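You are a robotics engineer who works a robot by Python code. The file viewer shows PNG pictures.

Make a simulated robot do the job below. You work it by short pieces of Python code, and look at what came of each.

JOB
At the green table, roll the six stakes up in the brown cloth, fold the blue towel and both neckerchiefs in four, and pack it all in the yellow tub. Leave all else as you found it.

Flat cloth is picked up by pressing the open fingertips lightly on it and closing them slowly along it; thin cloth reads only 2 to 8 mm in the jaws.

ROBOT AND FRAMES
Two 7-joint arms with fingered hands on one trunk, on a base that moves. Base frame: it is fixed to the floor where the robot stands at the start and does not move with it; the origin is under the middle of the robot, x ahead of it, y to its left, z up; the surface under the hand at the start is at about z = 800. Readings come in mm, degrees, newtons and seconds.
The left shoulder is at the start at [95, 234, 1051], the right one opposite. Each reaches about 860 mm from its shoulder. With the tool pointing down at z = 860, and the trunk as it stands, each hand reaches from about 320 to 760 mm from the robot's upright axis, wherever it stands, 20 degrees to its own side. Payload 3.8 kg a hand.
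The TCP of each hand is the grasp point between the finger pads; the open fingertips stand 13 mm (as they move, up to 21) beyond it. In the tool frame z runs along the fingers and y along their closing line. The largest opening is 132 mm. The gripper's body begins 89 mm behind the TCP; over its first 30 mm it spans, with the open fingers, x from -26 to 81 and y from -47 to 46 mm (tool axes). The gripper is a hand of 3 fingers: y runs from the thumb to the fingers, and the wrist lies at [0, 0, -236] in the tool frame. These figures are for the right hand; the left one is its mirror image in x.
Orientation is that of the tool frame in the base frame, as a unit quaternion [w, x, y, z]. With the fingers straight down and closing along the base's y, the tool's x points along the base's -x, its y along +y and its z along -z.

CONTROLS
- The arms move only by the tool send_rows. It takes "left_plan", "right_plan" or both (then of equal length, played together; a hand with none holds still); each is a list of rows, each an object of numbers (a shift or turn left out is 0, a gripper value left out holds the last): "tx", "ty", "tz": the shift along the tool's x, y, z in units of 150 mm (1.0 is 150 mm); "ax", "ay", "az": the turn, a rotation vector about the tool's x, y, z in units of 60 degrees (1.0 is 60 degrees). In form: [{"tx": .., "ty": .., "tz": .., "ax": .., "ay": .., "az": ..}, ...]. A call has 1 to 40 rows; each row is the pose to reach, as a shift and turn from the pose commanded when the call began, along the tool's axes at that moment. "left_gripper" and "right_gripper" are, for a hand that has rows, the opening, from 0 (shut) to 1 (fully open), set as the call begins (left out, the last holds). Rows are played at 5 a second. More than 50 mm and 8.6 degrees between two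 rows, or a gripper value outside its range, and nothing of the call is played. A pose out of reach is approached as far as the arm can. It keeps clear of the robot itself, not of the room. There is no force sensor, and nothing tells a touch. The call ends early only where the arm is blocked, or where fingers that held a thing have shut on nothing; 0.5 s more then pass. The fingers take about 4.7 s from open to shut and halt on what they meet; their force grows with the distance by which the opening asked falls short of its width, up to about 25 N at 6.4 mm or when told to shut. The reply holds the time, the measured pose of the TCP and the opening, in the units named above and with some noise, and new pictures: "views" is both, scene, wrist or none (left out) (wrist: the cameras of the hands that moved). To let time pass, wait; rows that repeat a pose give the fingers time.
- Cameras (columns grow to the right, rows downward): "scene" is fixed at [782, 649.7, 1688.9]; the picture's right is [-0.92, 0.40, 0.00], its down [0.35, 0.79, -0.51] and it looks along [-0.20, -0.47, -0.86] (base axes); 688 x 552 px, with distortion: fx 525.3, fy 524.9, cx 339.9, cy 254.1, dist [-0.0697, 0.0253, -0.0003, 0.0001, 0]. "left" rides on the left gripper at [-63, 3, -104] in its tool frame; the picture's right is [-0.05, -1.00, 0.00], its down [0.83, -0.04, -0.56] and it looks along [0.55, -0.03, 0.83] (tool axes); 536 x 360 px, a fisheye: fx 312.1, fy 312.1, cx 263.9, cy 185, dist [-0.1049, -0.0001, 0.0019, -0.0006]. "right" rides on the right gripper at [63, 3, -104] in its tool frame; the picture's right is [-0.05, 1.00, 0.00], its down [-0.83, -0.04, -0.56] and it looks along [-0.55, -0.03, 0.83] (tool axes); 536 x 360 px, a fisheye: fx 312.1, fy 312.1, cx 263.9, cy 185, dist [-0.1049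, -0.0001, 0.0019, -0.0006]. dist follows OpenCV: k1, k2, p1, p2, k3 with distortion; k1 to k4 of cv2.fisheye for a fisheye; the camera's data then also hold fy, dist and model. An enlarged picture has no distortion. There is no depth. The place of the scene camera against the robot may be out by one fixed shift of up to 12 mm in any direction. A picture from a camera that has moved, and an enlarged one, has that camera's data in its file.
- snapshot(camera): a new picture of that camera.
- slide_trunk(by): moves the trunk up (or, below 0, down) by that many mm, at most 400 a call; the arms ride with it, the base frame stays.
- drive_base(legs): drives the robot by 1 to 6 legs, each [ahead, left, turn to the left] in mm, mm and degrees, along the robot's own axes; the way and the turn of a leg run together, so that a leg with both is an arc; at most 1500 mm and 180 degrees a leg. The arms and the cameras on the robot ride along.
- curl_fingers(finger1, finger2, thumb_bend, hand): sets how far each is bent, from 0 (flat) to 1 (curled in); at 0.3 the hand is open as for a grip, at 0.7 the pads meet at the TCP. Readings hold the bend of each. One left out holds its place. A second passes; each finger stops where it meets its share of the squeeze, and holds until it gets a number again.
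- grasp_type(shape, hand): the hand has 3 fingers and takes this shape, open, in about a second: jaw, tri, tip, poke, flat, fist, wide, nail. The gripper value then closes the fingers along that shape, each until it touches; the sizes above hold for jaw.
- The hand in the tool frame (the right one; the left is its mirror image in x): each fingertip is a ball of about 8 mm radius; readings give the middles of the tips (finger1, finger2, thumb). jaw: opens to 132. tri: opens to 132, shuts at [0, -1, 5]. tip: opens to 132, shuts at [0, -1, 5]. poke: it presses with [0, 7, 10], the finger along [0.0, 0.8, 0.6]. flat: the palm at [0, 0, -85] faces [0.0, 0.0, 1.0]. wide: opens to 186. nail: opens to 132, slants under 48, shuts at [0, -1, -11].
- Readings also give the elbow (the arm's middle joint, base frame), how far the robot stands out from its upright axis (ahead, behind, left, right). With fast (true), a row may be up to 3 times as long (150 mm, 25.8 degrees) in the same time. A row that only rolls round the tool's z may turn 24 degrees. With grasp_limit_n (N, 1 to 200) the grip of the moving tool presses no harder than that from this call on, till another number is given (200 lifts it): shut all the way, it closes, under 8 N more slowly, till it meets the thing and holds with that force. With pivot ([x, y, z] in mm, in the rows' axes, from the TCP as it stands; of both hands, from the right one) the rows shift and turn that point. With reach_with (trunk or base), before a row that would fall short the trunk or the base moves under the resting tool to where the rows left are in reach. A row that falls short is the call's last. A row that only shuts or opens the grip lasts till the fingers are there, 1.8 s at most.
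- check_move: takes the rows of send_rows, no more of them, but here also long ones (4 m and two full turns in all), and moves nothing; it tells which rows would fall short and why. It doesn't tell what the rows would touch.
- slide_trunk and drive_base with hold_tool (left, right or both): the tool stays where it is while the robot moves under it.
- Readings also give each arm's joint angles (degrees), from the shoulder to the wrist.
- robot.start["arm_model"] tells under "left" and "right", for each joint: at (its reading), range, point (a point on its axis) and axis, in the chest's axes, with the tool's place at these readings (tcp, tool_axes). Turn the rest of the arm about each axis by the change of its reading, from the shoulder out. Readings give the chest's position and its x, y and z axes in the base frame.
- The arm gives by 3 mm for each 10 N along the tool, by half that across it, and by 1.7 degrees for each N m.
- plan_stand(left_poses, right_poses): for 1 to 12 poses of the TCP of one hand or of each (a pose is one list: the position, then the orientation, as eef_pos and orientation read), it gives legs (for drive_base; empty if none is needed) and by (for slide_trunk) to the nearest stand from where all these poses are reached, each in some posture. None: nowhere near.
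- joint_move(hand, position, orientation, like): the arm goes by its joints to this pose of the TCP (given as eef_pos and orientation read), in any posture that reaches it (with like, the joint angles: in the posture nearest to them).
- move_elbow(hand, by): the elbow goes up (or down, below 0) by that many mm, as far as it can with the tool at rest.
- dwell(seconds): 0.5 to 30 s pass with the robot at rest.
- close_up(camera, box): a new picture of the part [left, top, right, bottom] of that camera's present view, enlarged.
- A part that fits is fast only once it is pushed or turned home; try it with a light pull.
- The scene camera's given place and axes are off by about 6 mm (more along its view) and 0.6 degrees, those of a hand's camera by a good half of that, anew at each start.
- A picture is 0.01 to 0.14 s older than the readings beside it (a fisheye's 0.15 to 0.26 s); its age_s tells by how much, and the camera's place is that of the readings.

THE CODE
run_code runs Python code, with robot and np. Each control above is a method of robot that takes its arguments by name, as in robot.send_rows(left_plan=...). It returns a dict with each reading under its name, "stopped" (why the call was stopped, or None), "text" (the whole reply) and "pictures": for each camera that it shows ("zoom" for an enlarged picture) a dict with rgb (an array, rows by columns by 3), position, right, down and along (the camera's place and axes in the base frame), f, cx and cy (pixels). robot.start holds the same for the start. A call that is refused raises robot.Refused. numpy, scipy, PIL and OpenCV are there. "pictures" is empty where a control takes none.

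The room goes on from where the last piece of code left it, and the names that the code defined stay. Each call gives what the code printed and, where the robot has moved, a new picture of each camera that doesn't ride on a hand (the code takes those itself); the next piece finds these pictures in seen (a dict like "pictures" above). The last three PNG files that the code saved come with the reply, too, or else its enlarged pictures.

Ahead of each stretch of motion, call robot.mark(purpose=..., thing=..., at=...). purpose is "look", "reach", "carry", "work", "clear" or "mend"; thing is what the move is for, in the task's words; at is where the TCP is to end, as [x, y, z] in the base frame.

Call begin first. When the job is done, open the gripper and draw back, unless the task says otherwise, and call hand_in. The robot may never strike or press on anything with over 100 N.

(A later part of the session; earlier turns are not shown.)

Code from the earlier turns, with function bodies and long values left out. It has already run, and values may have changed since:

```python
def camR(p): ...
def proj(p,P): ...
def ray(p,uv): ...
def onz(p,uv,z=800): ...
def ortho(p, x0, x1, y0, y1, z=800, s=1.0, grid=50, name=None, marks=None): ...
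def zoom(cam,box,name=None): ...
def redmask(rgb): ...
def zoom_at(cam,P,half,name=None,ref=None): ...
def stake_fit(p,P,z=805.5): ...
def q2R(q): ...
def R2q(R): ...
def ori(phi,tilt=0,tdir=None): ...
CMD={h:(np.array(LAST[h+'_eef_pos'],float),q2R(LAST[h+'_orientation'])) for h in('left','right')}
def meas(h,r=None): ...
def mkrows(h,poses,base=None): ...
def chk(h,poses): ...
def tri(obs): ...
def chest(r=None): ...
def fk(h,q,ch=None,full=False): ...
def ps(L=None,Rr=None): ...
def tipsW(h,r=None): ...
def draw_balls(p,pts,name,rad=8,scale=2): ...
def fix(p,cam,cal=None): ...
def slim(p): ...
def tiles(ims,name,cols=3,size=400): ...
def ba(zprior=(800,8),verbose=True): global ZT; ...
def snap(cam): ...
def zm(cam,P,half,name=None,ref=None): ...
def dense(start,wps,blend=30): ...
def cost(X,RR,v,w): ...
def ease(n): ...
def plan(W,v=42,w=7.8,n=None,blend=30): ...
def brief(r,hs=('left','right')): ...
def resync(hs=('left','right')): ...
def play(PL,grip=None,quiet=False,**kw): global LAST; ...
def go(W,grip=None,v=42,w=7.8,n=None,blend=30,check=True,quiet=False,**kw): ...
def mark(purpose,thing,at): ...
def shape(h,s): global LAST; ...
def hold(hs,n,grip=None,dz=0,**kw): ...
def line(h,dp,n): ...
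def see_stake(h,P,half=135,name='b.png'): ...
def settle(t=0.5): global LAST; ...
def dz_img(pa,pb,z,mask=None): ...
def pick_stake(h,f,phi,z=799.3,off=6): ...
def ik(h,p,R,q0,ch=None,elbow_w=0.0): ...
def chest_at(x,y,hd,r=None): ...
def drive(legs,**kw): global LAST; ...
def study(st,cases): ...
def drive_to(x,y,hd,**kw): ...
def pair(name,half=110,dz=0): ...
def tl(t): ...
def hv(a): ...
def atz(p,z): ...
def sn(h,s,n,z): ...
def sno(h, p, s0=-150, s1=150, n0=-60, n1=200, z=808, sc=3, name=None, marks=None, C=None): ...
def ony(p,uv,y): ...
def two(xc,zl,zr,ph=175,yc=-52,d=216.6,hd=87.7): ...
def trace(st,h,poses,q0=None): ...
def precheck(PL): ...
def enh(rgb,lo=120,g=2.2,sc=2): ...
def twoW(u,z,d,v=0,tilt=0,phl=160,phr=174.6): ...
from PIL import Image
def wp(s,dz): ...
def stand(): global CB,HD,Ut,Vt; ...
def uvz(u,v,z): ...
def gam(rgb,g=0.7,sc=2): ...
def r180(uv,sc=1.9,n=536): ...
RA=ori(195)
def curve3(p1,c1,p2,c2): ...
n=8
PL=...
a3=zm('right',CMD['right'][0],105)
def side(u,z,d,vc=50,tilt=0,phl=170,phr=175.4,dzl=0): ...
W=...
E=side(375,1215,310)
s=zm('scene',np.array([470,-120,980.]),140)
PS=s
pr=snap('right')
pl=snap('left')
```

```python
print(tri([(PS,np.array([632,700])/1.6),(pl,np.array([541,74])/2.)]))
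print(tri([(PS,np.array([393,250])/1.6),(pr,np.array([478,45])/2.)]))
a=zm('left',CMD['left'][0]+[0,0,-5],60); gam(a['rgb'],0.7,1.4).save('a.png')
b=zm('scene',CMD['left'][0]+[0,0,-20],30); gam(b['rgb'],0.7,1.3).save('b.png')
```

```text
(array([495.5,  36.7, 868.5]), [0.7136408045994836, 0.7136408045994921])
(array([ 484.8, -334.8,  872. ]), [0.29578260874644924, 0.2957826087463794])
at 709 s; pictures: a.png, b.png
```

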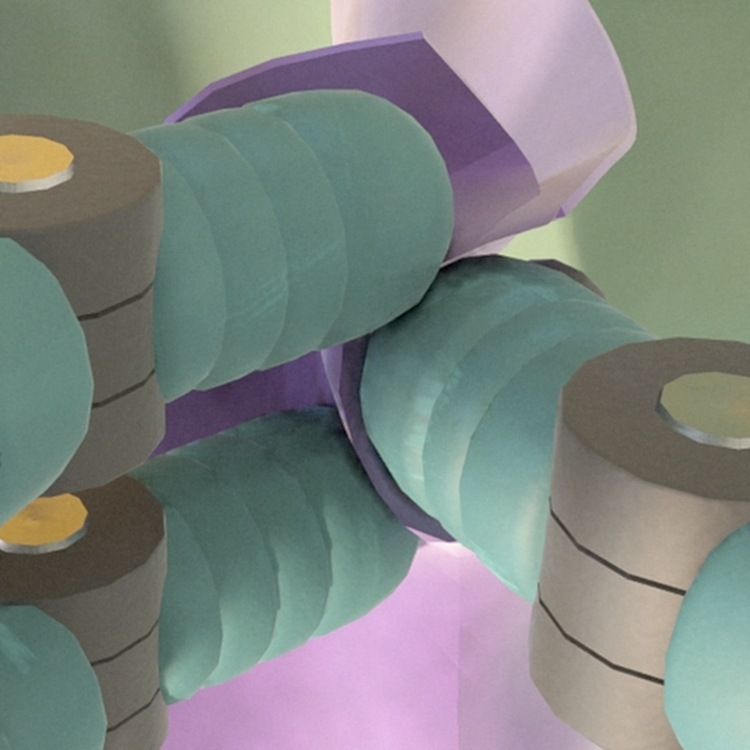

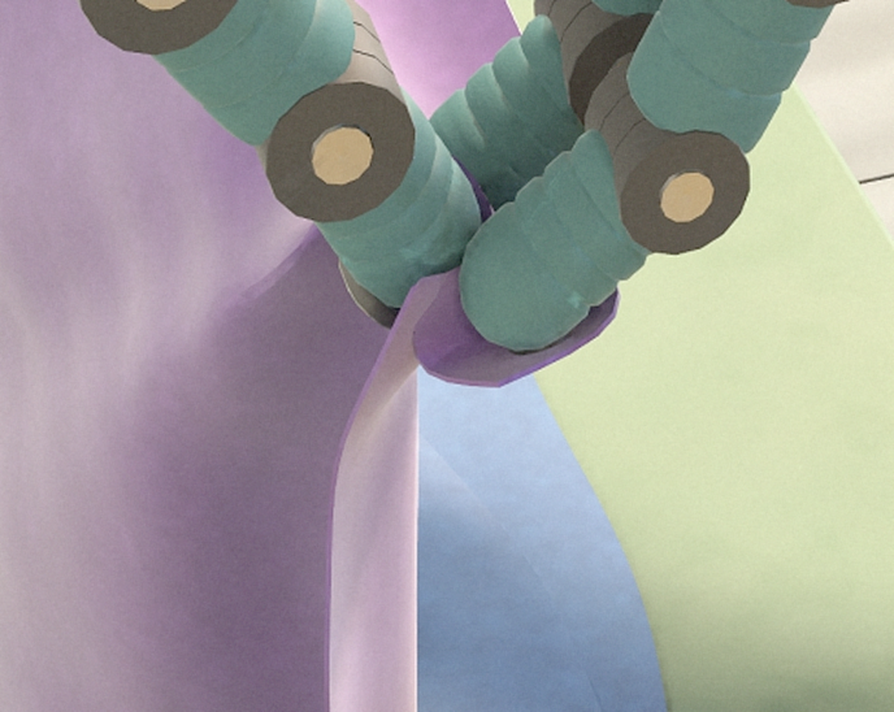

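```python
seq=[(352,1172),(425,1136),(495,1080),(580,965)]
P=[side(u,z,310,vc=55) for u,z in seq]
W={h:[p[h] for p in P] for h in ('left','right')}
mark('work','purple neckerchief',P[-1]['right'][0])
go(W,v=28,blend=22)
settle(0.6)
s=zm('scene',np.array([580,-140,830.]),120); gam(s['rgb'],0.7,1.6).save('s.png'); PS=s
pr=snap('right');pl=snap('left')
I=[ortho(p,420,760,-420,120,804,1.6,50) for p in (pl,pr)]
O=Image.new('RGB',(I[0].width,I[0].height*2)); O.paste(I[0],(0,0)); O.paste(I[1],(0,I[0].height)); O.save('o.png')
ortho(s,420,760,-420,120,804,2,50,'o2.png')
```

```text
left: pos [687.9  12.8 964.7] err [-1.2 -0.5 -0.3] rot_err 0.2 w 0.0 bend [0.72, 0.71, 0.7] tips [[-11.8, 3.7, 5.3], [11.6, 4.5, 3.9], [-0.1, -8.2, 4.0]] q [114.7, 57.4, -96.7, 77.9, -70.7, 79.4, 35.6]
right: pos [ 667.4 -296.5  967.7] err [ 0.2 -0.6 -0.3] rot_err 0.3 w 0.0 bend [0.71, 0.72, 0.7] tips [[12.4, 5.1, 5.7], [-11.6, 2.9, 5.9], [0.4, -5.4, 4.2]] q [110.2, 43.1, -82.7, 70.4, 101.2, -87.5, -129.8]
at 713 s; pictures: scene, s.png, o.png, o2.png
```

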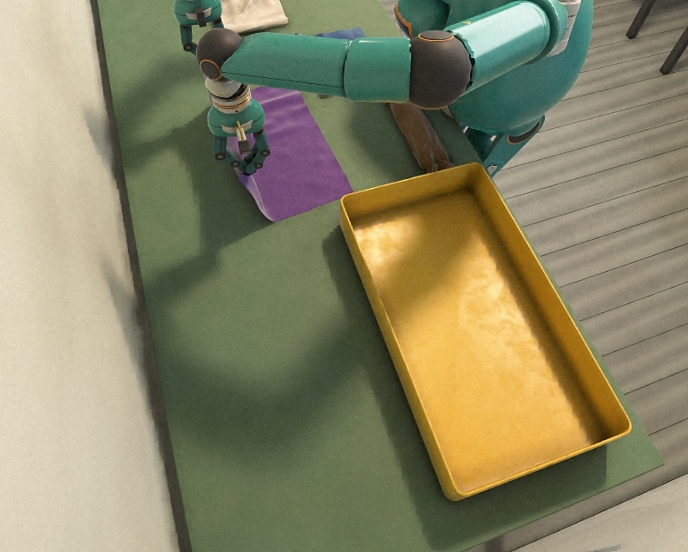

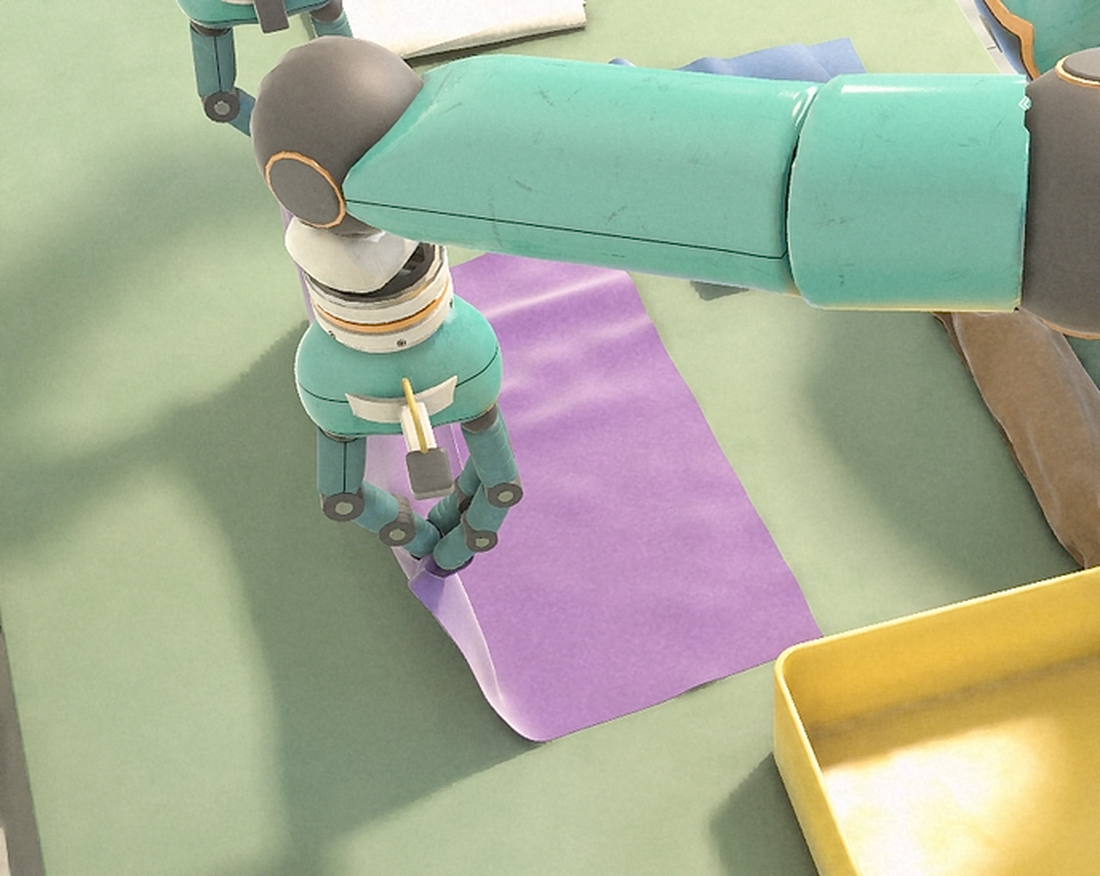

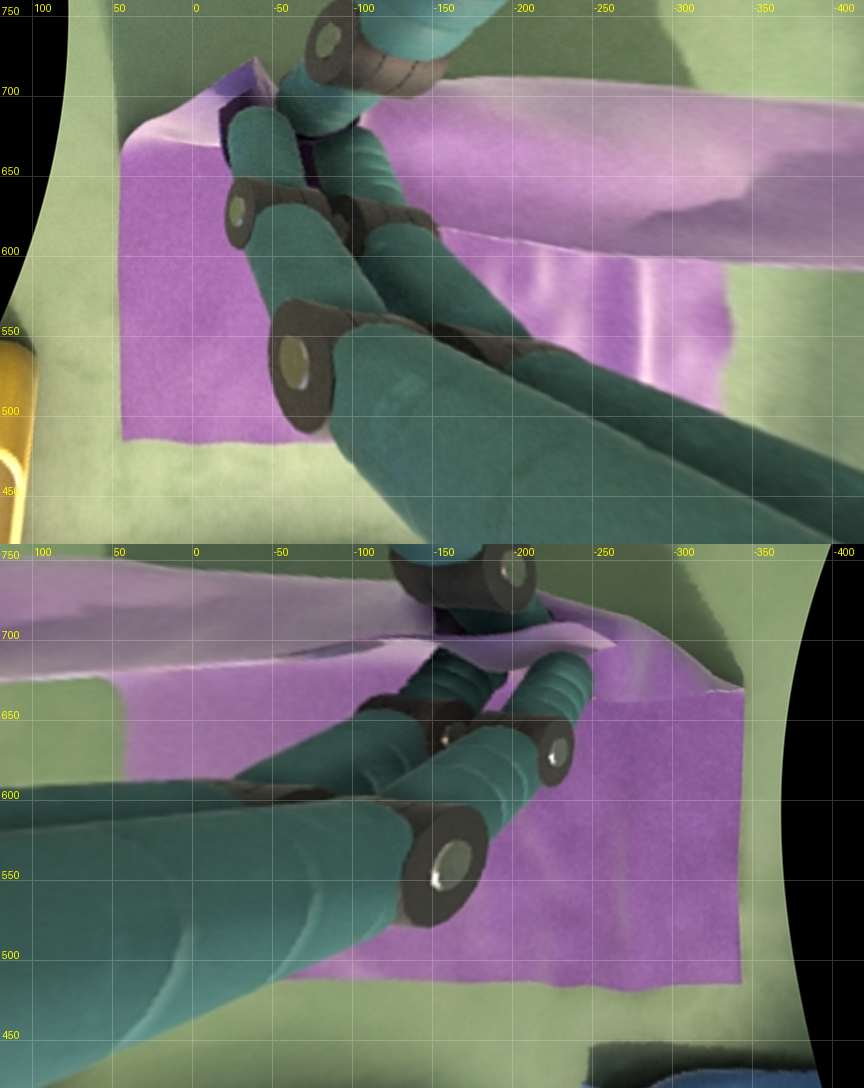

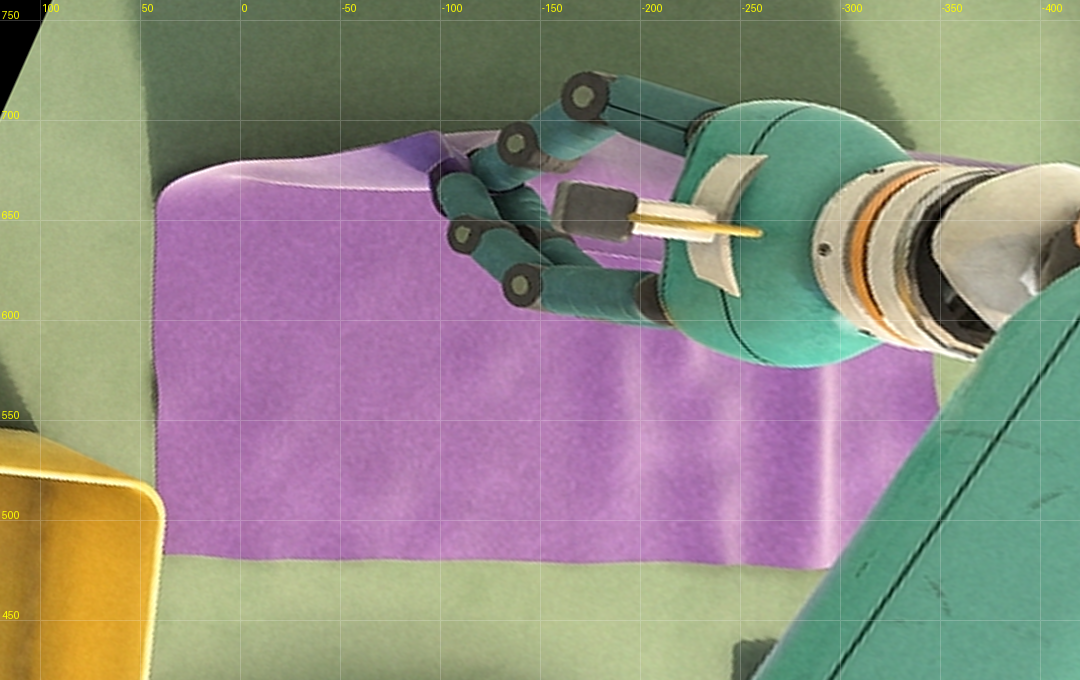

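```python
RLp,RRp=ori(175),ori(180)
Wl=[(645,12,957),(585,11,922),(532,11,875),(506,11,848),(519,11,824)]
Wr=[(632,-297,958),(578,-299,923),(527,-300,877),(502,-300,850),(514,-300,827)]
W={'left':[(np.array(p,float),RLp) for p in Wl],'right':[(np.array(p,float),RRp) for p in Wr]}
mark('work','purple neckerchief',Wr[-1])
go(W,v=24,blend=12)
settle(0.6)
pr=snap('right');pl=snap('left')
gam(pr['rgb']).save('r.png');gam(pl['rgb']).save('l.png')
s=zm('scene',np.array([580,-140,830.]),120); gam(s['rgb'],0.7,1.6).save('s.png')
```

```text
left: pos [518.4  10.8 824.4] err [-0.6 -0.2  0.4] rot_err 0.4 w 0.0 bend [0.72, 0.71, 0.7] tips [[-11.8, 3.7, 5.3], [11.6, 4.5, 3.9], [-0.1, -8.2, 4.0]] q [105.4, 66.1, -105.3, 119.3, -93.5, 60.3, 74.2]
right: pos [ 514.2 -300.7  827.4] err [ 0.2 -0.7  0.4] rot_err 0.2 w 0.0 bend [0.71, 0.72, 0.7] tips [[11.7, 5.7, 7.3], [-11.6, 2.9, 5.9], [0.4, -5.4, 4.2]] q [97.5, 54.5, -90.1, 111.6, 85.0, -71.3, -105.8]
at 718 s; pictures: scene, r.png, l.png, s.png
```

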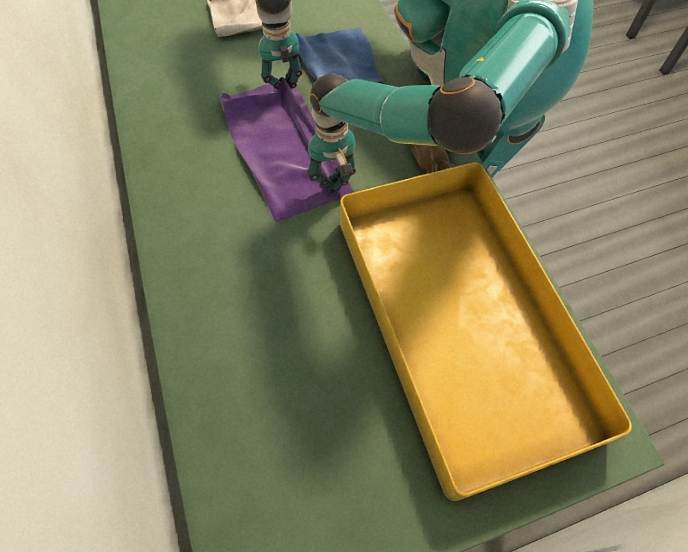

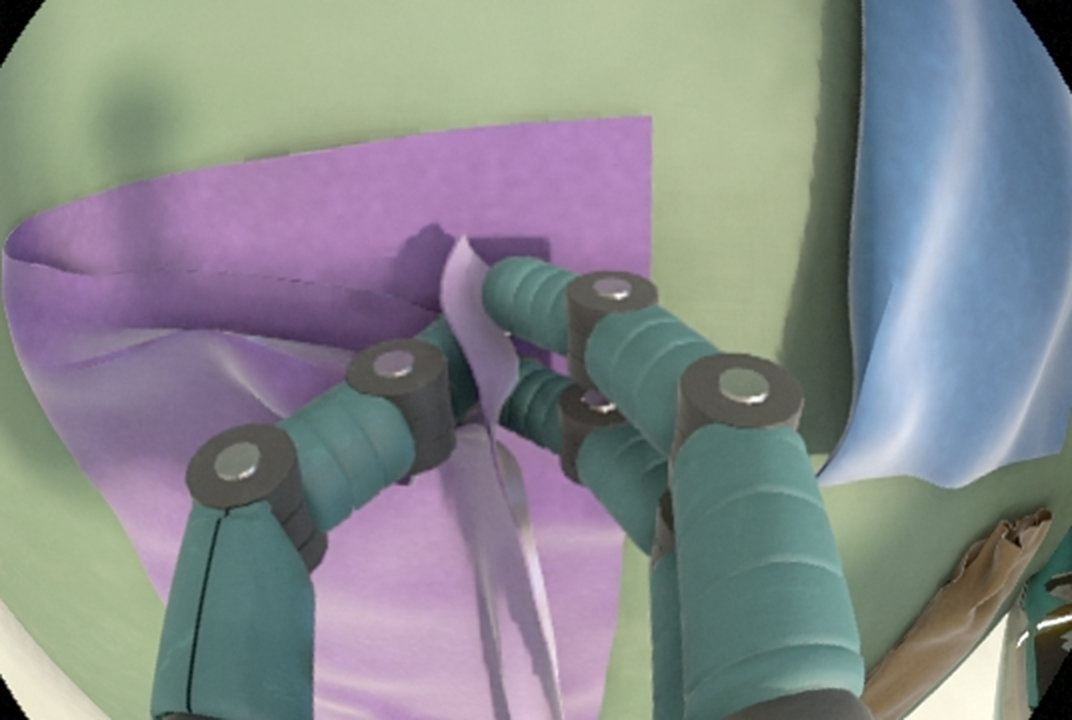

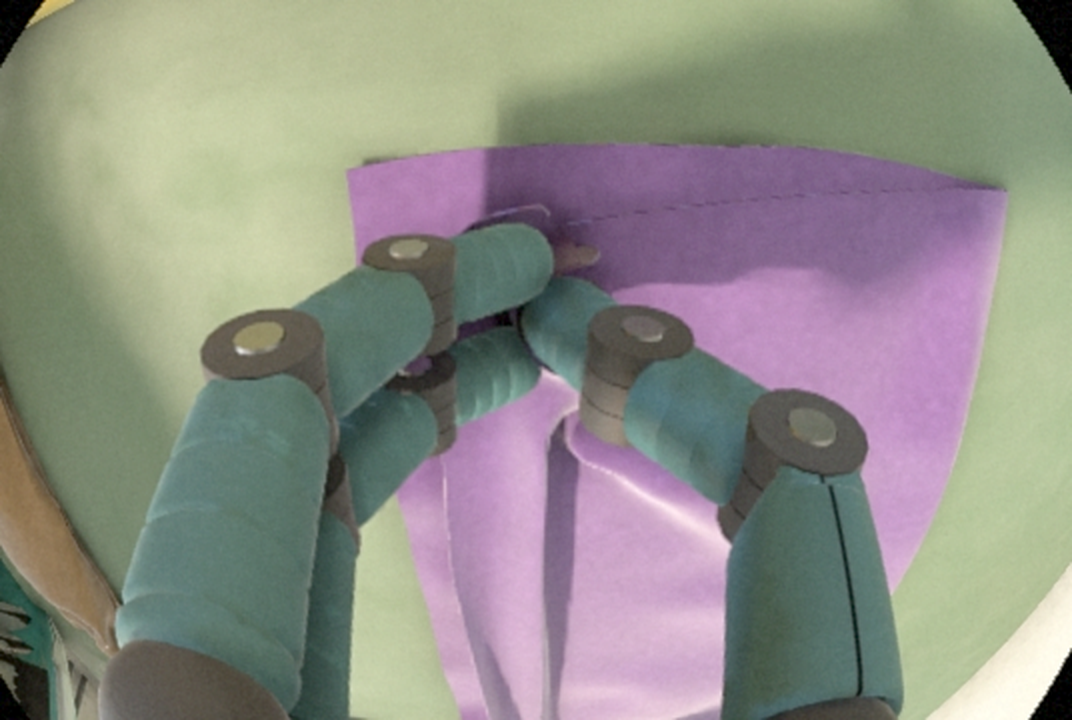

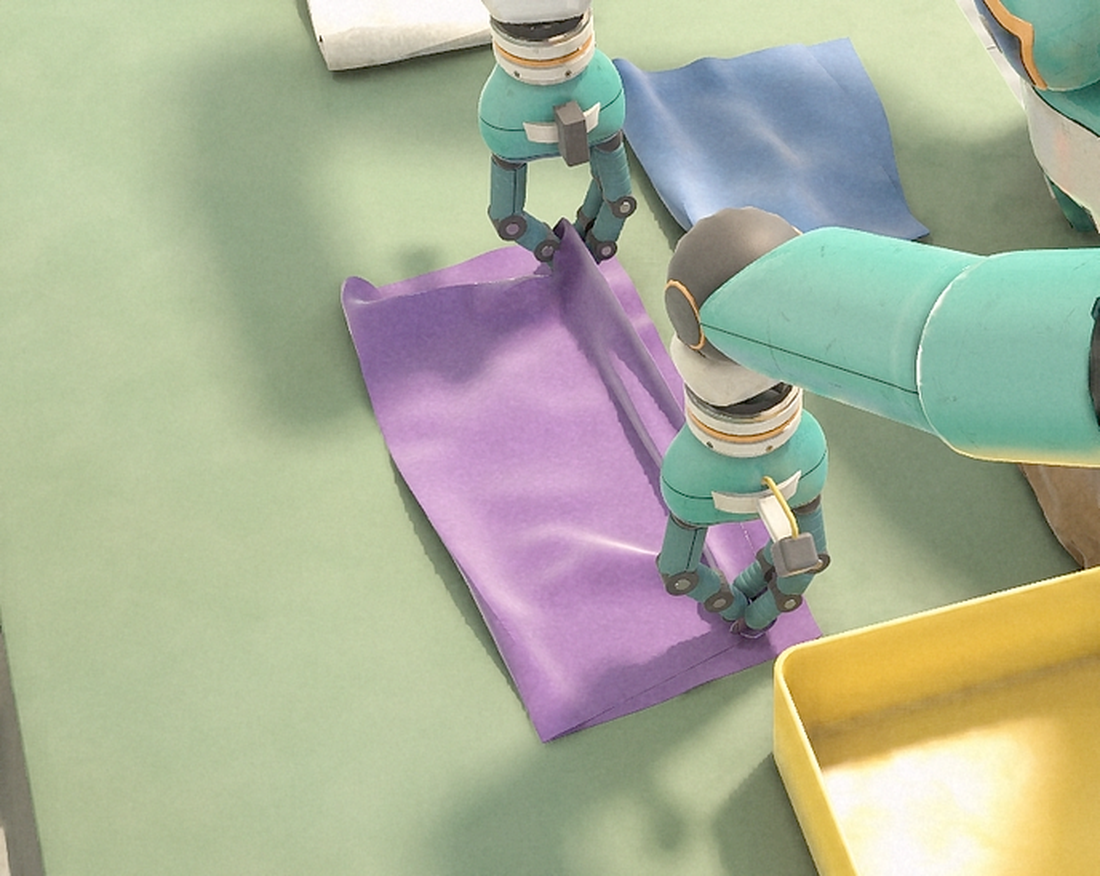

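```python
for uv in [(651,117),(435,312),(330,287),(200,271),(60,270),(10,255),(20,222),(240,160)]: print('R',uv,onz(pr,np.array(uv)/2.,808)[0].round(0))
for uv in [(348,171),(560,225),(700,205),(850,192),(1005,190),(600,145),(445,470),(460,620)]: print('L',uv,onz(pl,np.array(uv)/2.,807)[0].round(0))
a=zm('right',CMD['right'][0]+[25,10,-5],120); gam(a['rgb'],0.8,1.7).rotate(180).save('a.png')
b=zm('scene',CMD['right'][0]+[50,20,-5],40); gam(b['rgb'],0.7,1.5).save('b.png')
c=zm('left',CMD['left'][0]+[10,-10,-5],120); gam(c['rgb'],0.8,1.7).rotate(180).save('c.png')
```

```text
R (651, 117) [ 482. -345.  808.]
R (435, 312) [ 530. -302.  808.]
R (330, 287) [ 554. -311.  808.]
R (200, 271) [ 588. -319.  808.]
R (60, 270) [ 644. -327.  808.]
R (10, 255) [ 671. -337.  808.]
R (20, 222) [ 659. -347.  808.]
R (240, 160) [ 570. -344.  808.]
L (348, 171) [482.  41. 807.]
L (560, 225) [525.  26. 807.]
L (700, 205) [555.  31. 807.]
L (850, 192) [592.  37. 807.]
L (1005, 190) [650.  45. 807.]
L (600, 145) [534.  44. 807.]
L (445, 470) [494. -41. 807.]
L (460, 620) [ 490. -116.  807.]
at 723 s; pictures: a.png, b.png, c.png
```

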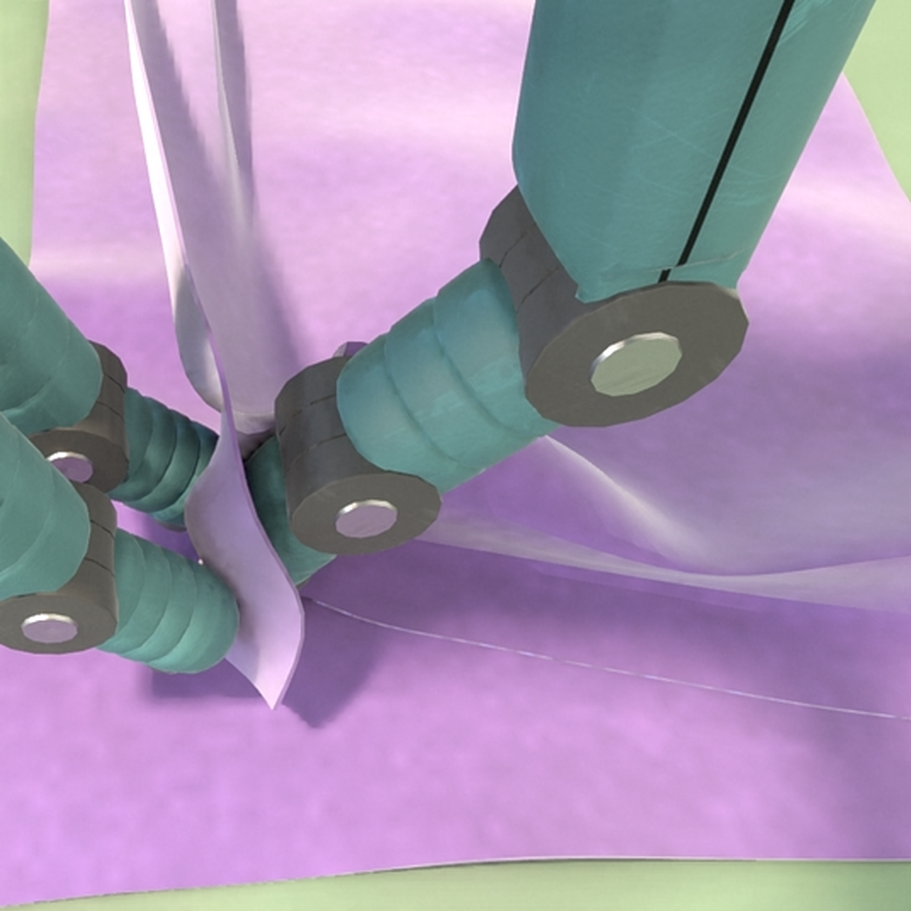

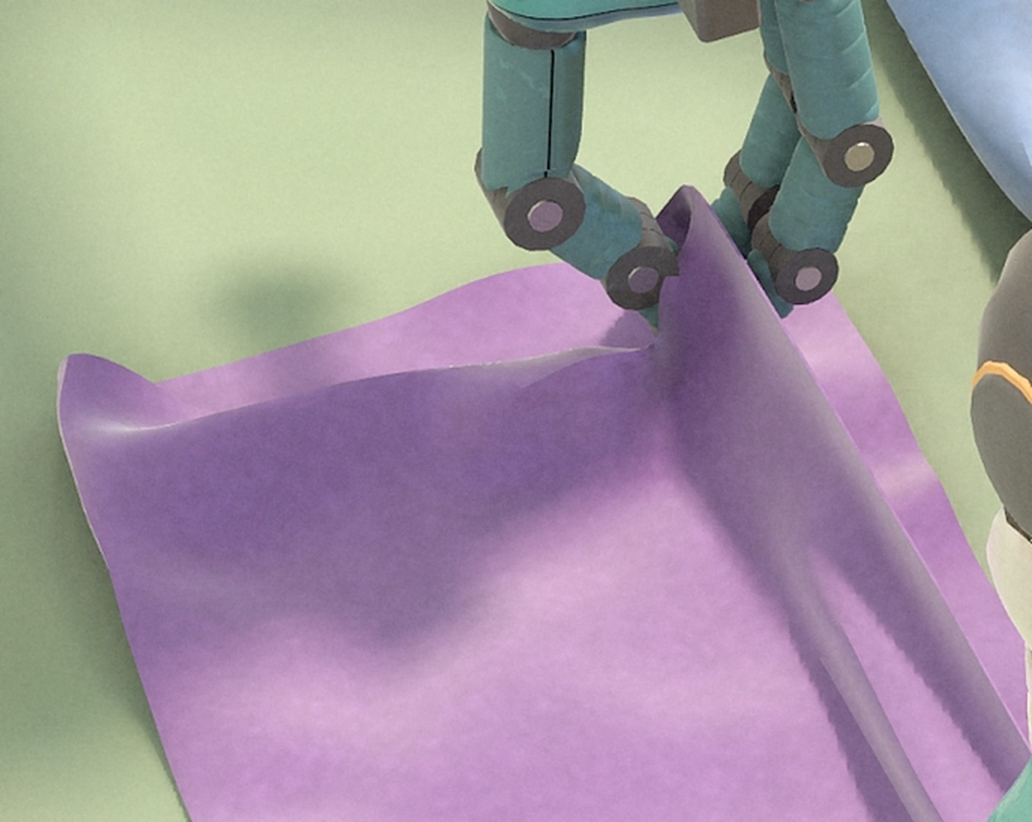

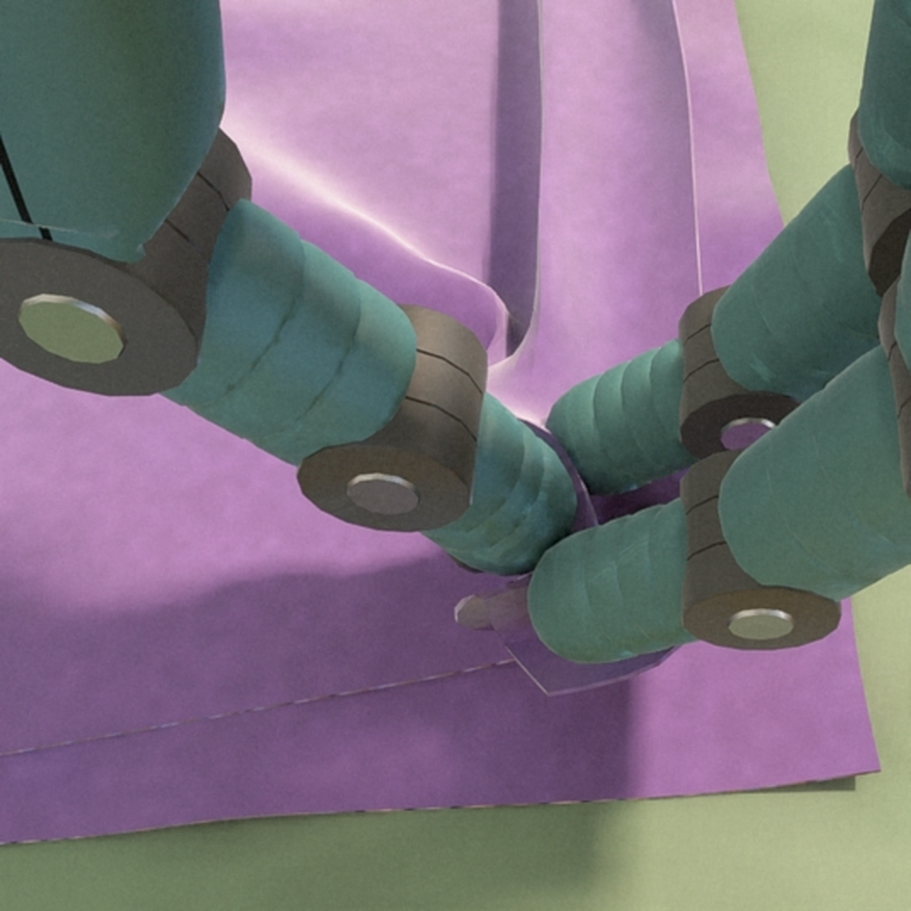

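```python
mark('work','purple neckerchief',[510,-322,826])
pL,pR=CMD['left'][0].copy(),CMD['right'][0].copy()
play({'left':[(pL+np.array([-3,2,0])*(i+1)/4,RLp) for i in range(4)],'right':[(pR+np.array([-4,-22,-1])*(i+1)/4,RRp) for i in range(4)]})
mark('clear','purple neckerchief',[490,-335,940])
pL,pR=CMD['left'][0].copy(),CMD['right'][0].copy()
n=8
play({'left':[(pL+np.array([-10,3,4.])*(i+1)/n,RLp) for i in range(n)],'right':[(pR+np.array([-12,-6,2.])*(i+1)/n,RRp) for i in range(n)]},{'left':42,'right':42})
W={'left':[(CMD['left'][0]+[-4,2,25],RLp),(np.array([520,20,950.]),ori(165))],'right':[(CMD['right'][0]+[-6,-6,25],RRp),(np.array([505,-335,950.]),ori(165))]}
go(W,v=24,blend=10)
settle(0.6)
pr=snap('right');pl=snap('left')
I=[ortho(p,440,720,-400,100,806,2,50) for p in (pl,pr)]
O=Image.new('RGB',(I[0].width,I[0].height*2)); O.paste(I[0],(0,0)); O.paste(I[1],(0,I[0].height)); O.save('o.png')
s=zm('scene',np.array([580,-140,830.]),110); gam(s['rgb'],0.7,1.6).save('s.png')
```

```text
left: pos [515.7  11.6 824.3] err [-0.3 -1.4  0.3] rot_err 0.4 w 0.0 bend [0.72, 0.71, 0.7] tips [[-11.8, 3.7, 5.3], [11.6, 4.5, 3.9], [-0.1, -8.2, 4.0]] q [105.4, 66.5, -105.3, 120.0, -93.8, 60.2, 74.4]
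right: pos [ 509.9 -322.2  826.2] err [-0.1 -0.2  0.2] rot_err 0.2 w 0.0 bend [0.7, 0.71, 0.7] tips [[11.7, 5.7, 7.3], [-12.4, 3.9, 6.1], [0.4, -5.4, 4.2]] q [96.5, 58.2, -90.2, 113.5, 84.5, -70.7, -107.6]
left: pos [505.8  15.3 828.2] err [-0.2 -0.7  0.2] rot_err 0.3 w 42.8 bend [0.57, 0.58, 0.57] tips [[-12.1, 28.7, 5.3], [12.2, 28.7, 4.7], [-0.5, -30.1, 3.7]] q [106.4, 67.5, -106.6, 122.3, -94.3, 59.8, 75.8]
right: pos [ 498.  -328.3  828.5] err [ 0.  -0.3  0.5] rot_err 0.2 w 41.9 bend [0.57, 0.57, 0.57] tips [[12.4, 28.8, 4.5], [-12.0, 28.9, 5.7], [0.3, -31.6, 3.2]] q [96.1, 59.9, -90.4, 116.3, 83.8, -70.6, -106.5]
left: pos [519.7  19.6 950.4] err [-0.3 -0.4  0.4] rot_err 0.4 w 42.8 bend [0.57, 0.58, 0.57] tips [[-12.1, 28.7, 5.3], [12.2, 28.7, 4.7], [-0.5, -30.1, 3.7]] q [119.0, 75.1, -99.7, 122.2, -76.8, 72.1, 56.8]
right: pos [ 504.8 -335.6  950.4] err [-0.2 -0.6  0.4] rot_err 0.1 w 41.9 bend [0.57, 0.57, 0.57] tips [[12.4, 28.8, 4.5], [-11.3, 29.4, 4.8], [0.3, -31.6, 3.2]] q [108.7, 66.7, -84.6, 117.5, 100.0, -79.9, -96.8]
at 728 s; pictures: scene, o.png, s.png
```

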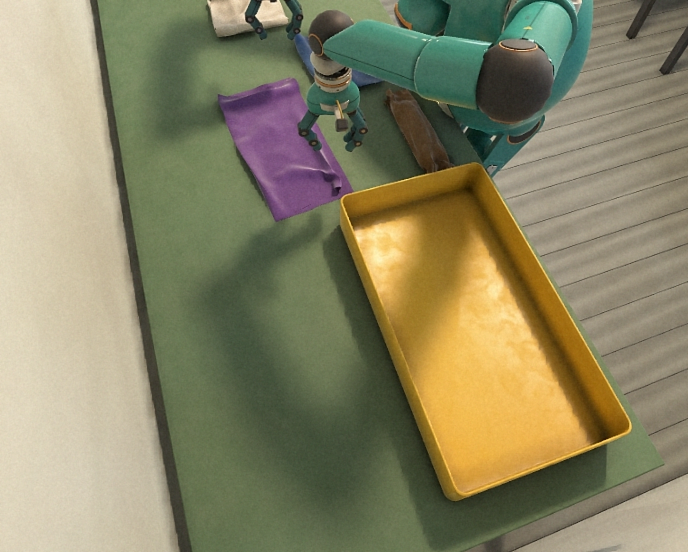

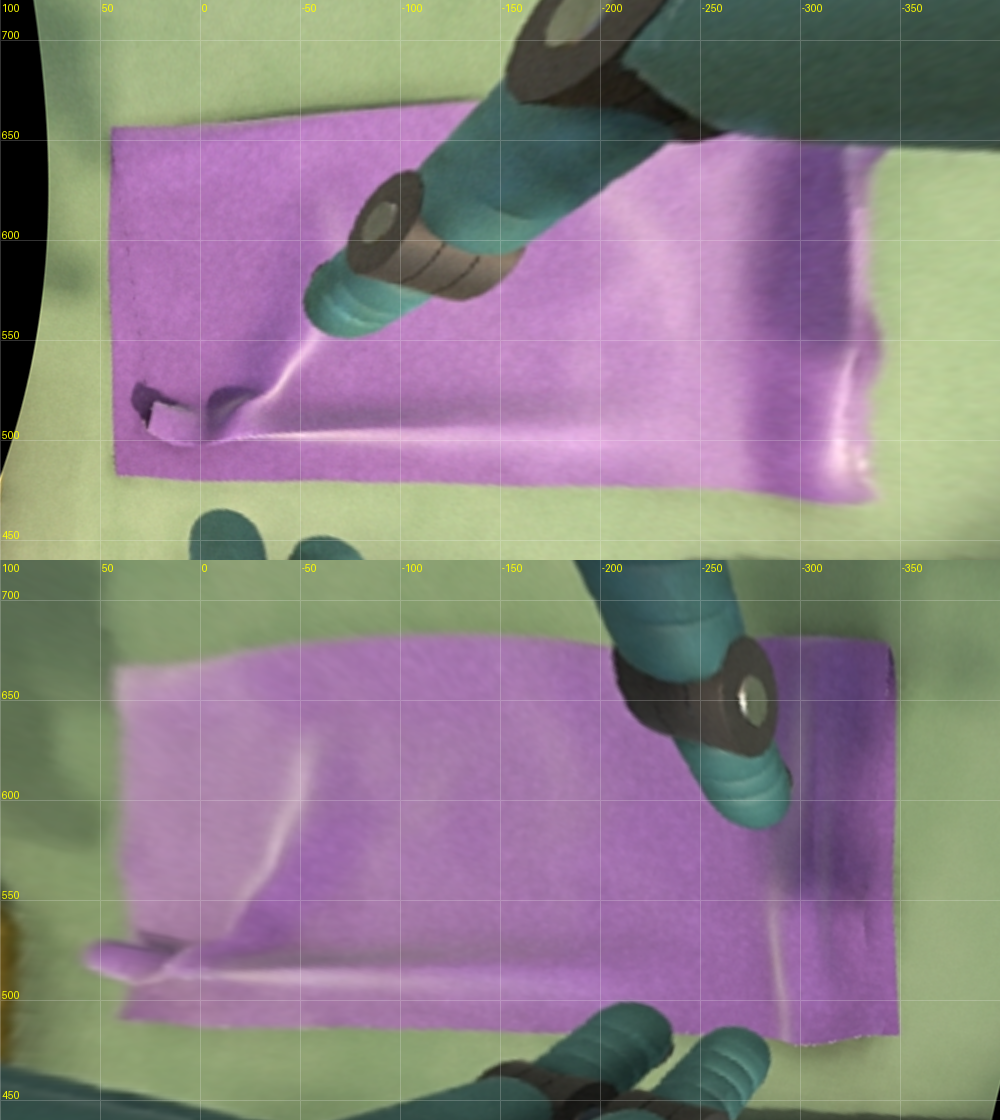

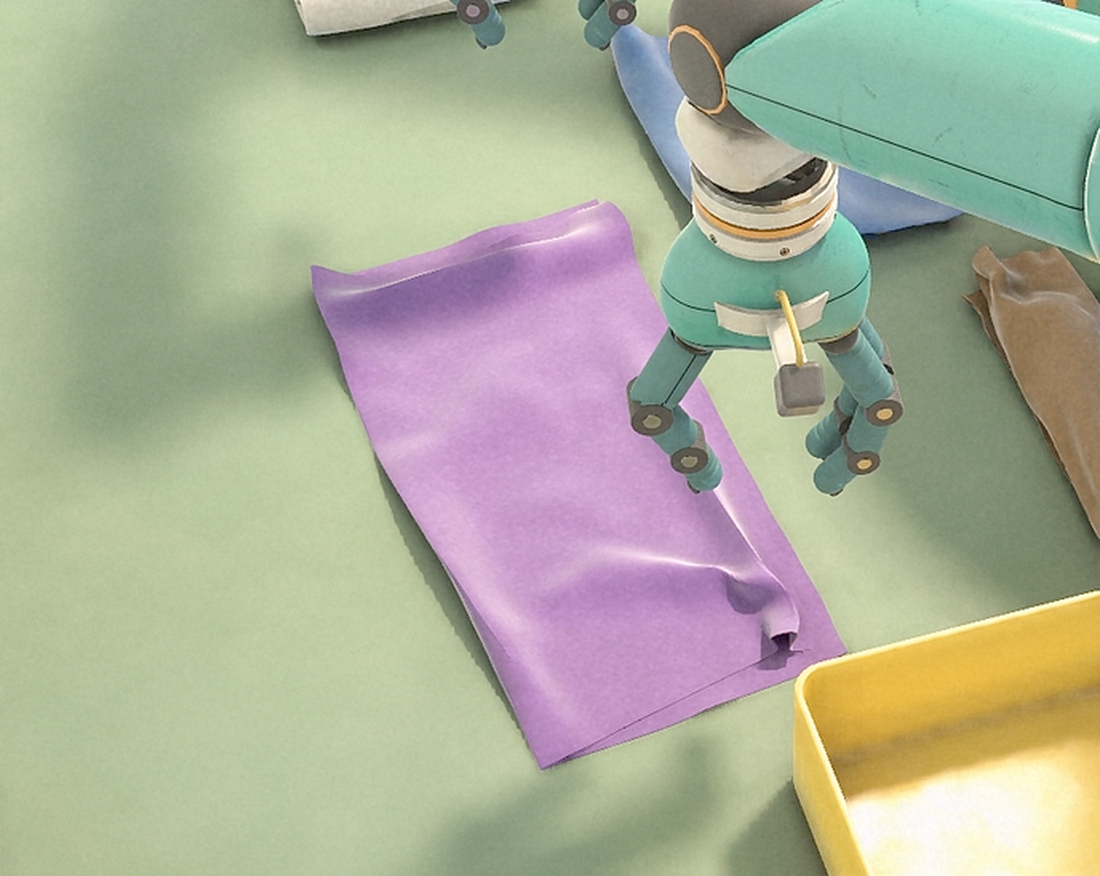

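```python
a=zm('left',np.array([508,10,815.]),45); gam(a['rgb'],0.8,1.7).rotate(180).save('a.png'); PLa=a
b=zm('scene',np.array([508,10,815.]),22); gam(b['rgb'],0.7,1.5).save('b.png'); PSb=b
c=zm('right',np.array([560,-325,810.]),110); gam(c['rgb'],0.7,1.7).save('c.png')
```

```text
at 728 s; pictures: a.png, b.png, c.png
```

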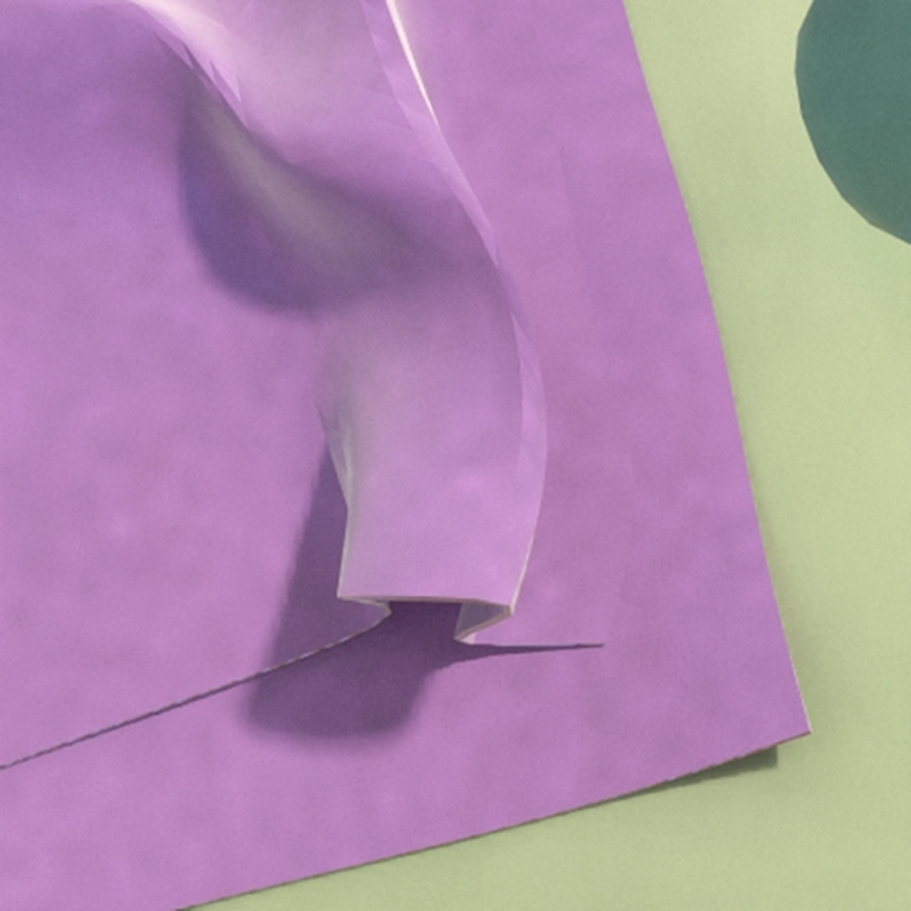

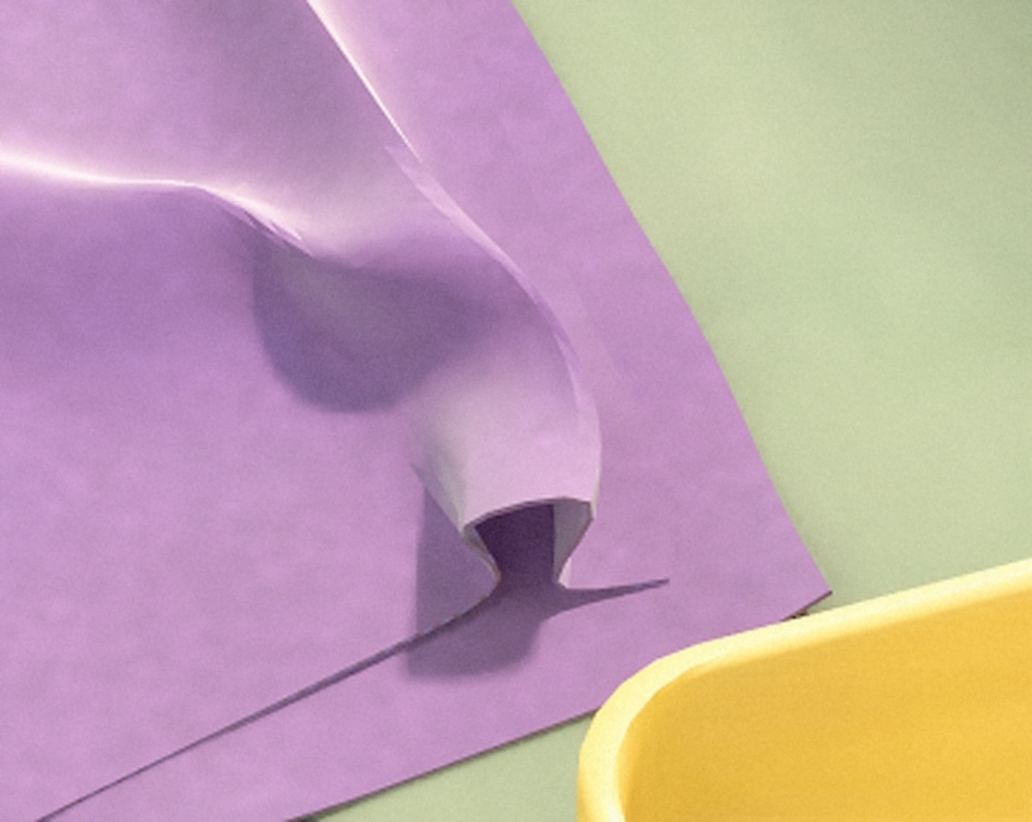

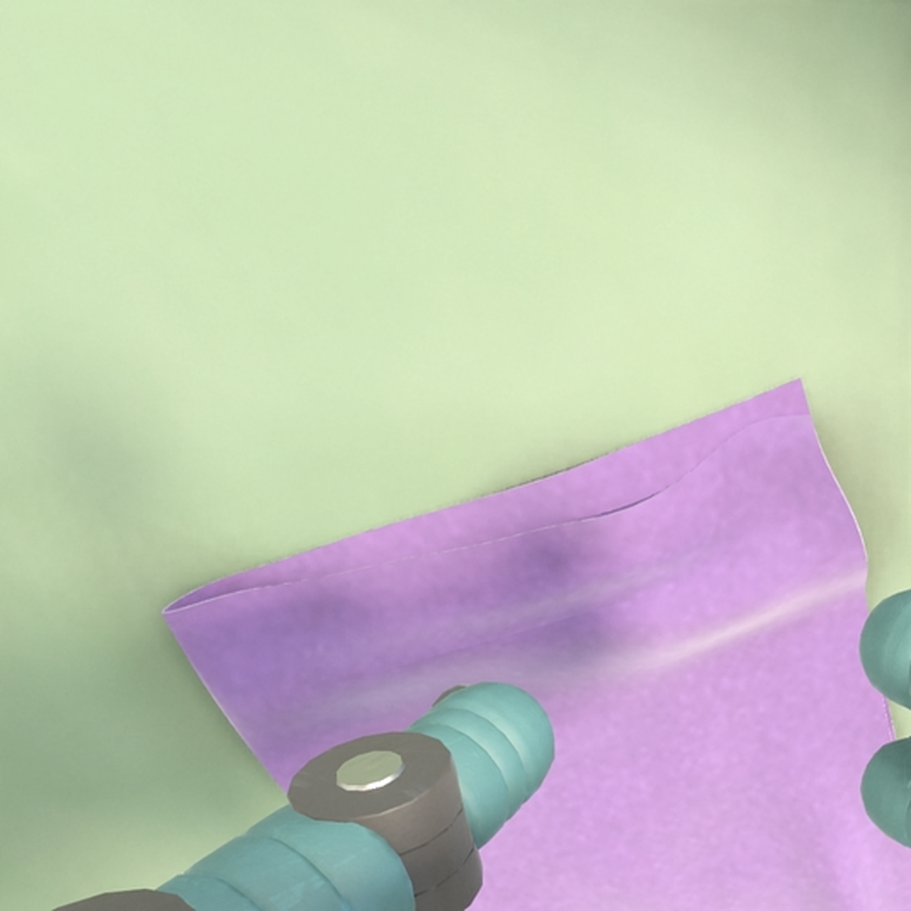

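```python
R90=ori(90)
W={'left':[(np.array([630,-130,935.]),ori(125)),(np.array([657,-295,880.]),R90),(np.array([657,-300,850.]),R90)],
   'right':[(np.array([506,-320,925.]),ori(125)),(np.array([507,-302,880.]),R90),(np.array([507,-300,853.]),R90)]}
mark('reach','purple neckerchief',[507,-300,814])
go(W,grip={'left':42,'right':42},v=40,blend=25)
settle(0.6)
ims=[]
for h in ('left','right'):
    p=snap(h); T=tipsW(h).copy(); c=CMD[h][0]
    ims.append(ortho(p,c[0]-65,c[0]+65,-370,-240,808,4.5,10,marks=T))
O=Image.new('RGB',(ims[0].width*2,ims[0].height)); O.paste(ims[0],(0,0)); O.paste(ims[1],(ims[0].width,0)); O.save('o.png')
pair('p.png',130,-35)
```

```text
left: pos [ 656.1 -300.1  849.8] err [-0.9 -0.1 -0.2] rot_err 0.2 w 42.8 bend [0.57, 0.58, 0.57] tips [[-12.1, 28.7, 5.3], [12.2, 28.7, 4.7], [-0.5, -30.1, 3.7]] q [108.7, -1.7, -90.7, 22.2, -75.9, 80.0, -40.3]
right: pos [ 507.3 -300.   852.9] err [ 0.3  0.  -0.1] rot_err 0.4 w 41.9 bend [0.57, 0.57, 0.57] tips [[12.4, 28.8, 4.5], [-11.3, 29.4, 4.8], [0.3, -31.6, 3.2]] q [102.7, 56.2, -92.5, 113.9, 89.2, -70.7, -15.5]
at 732 s; pictures: scene, o.png, p.png
```

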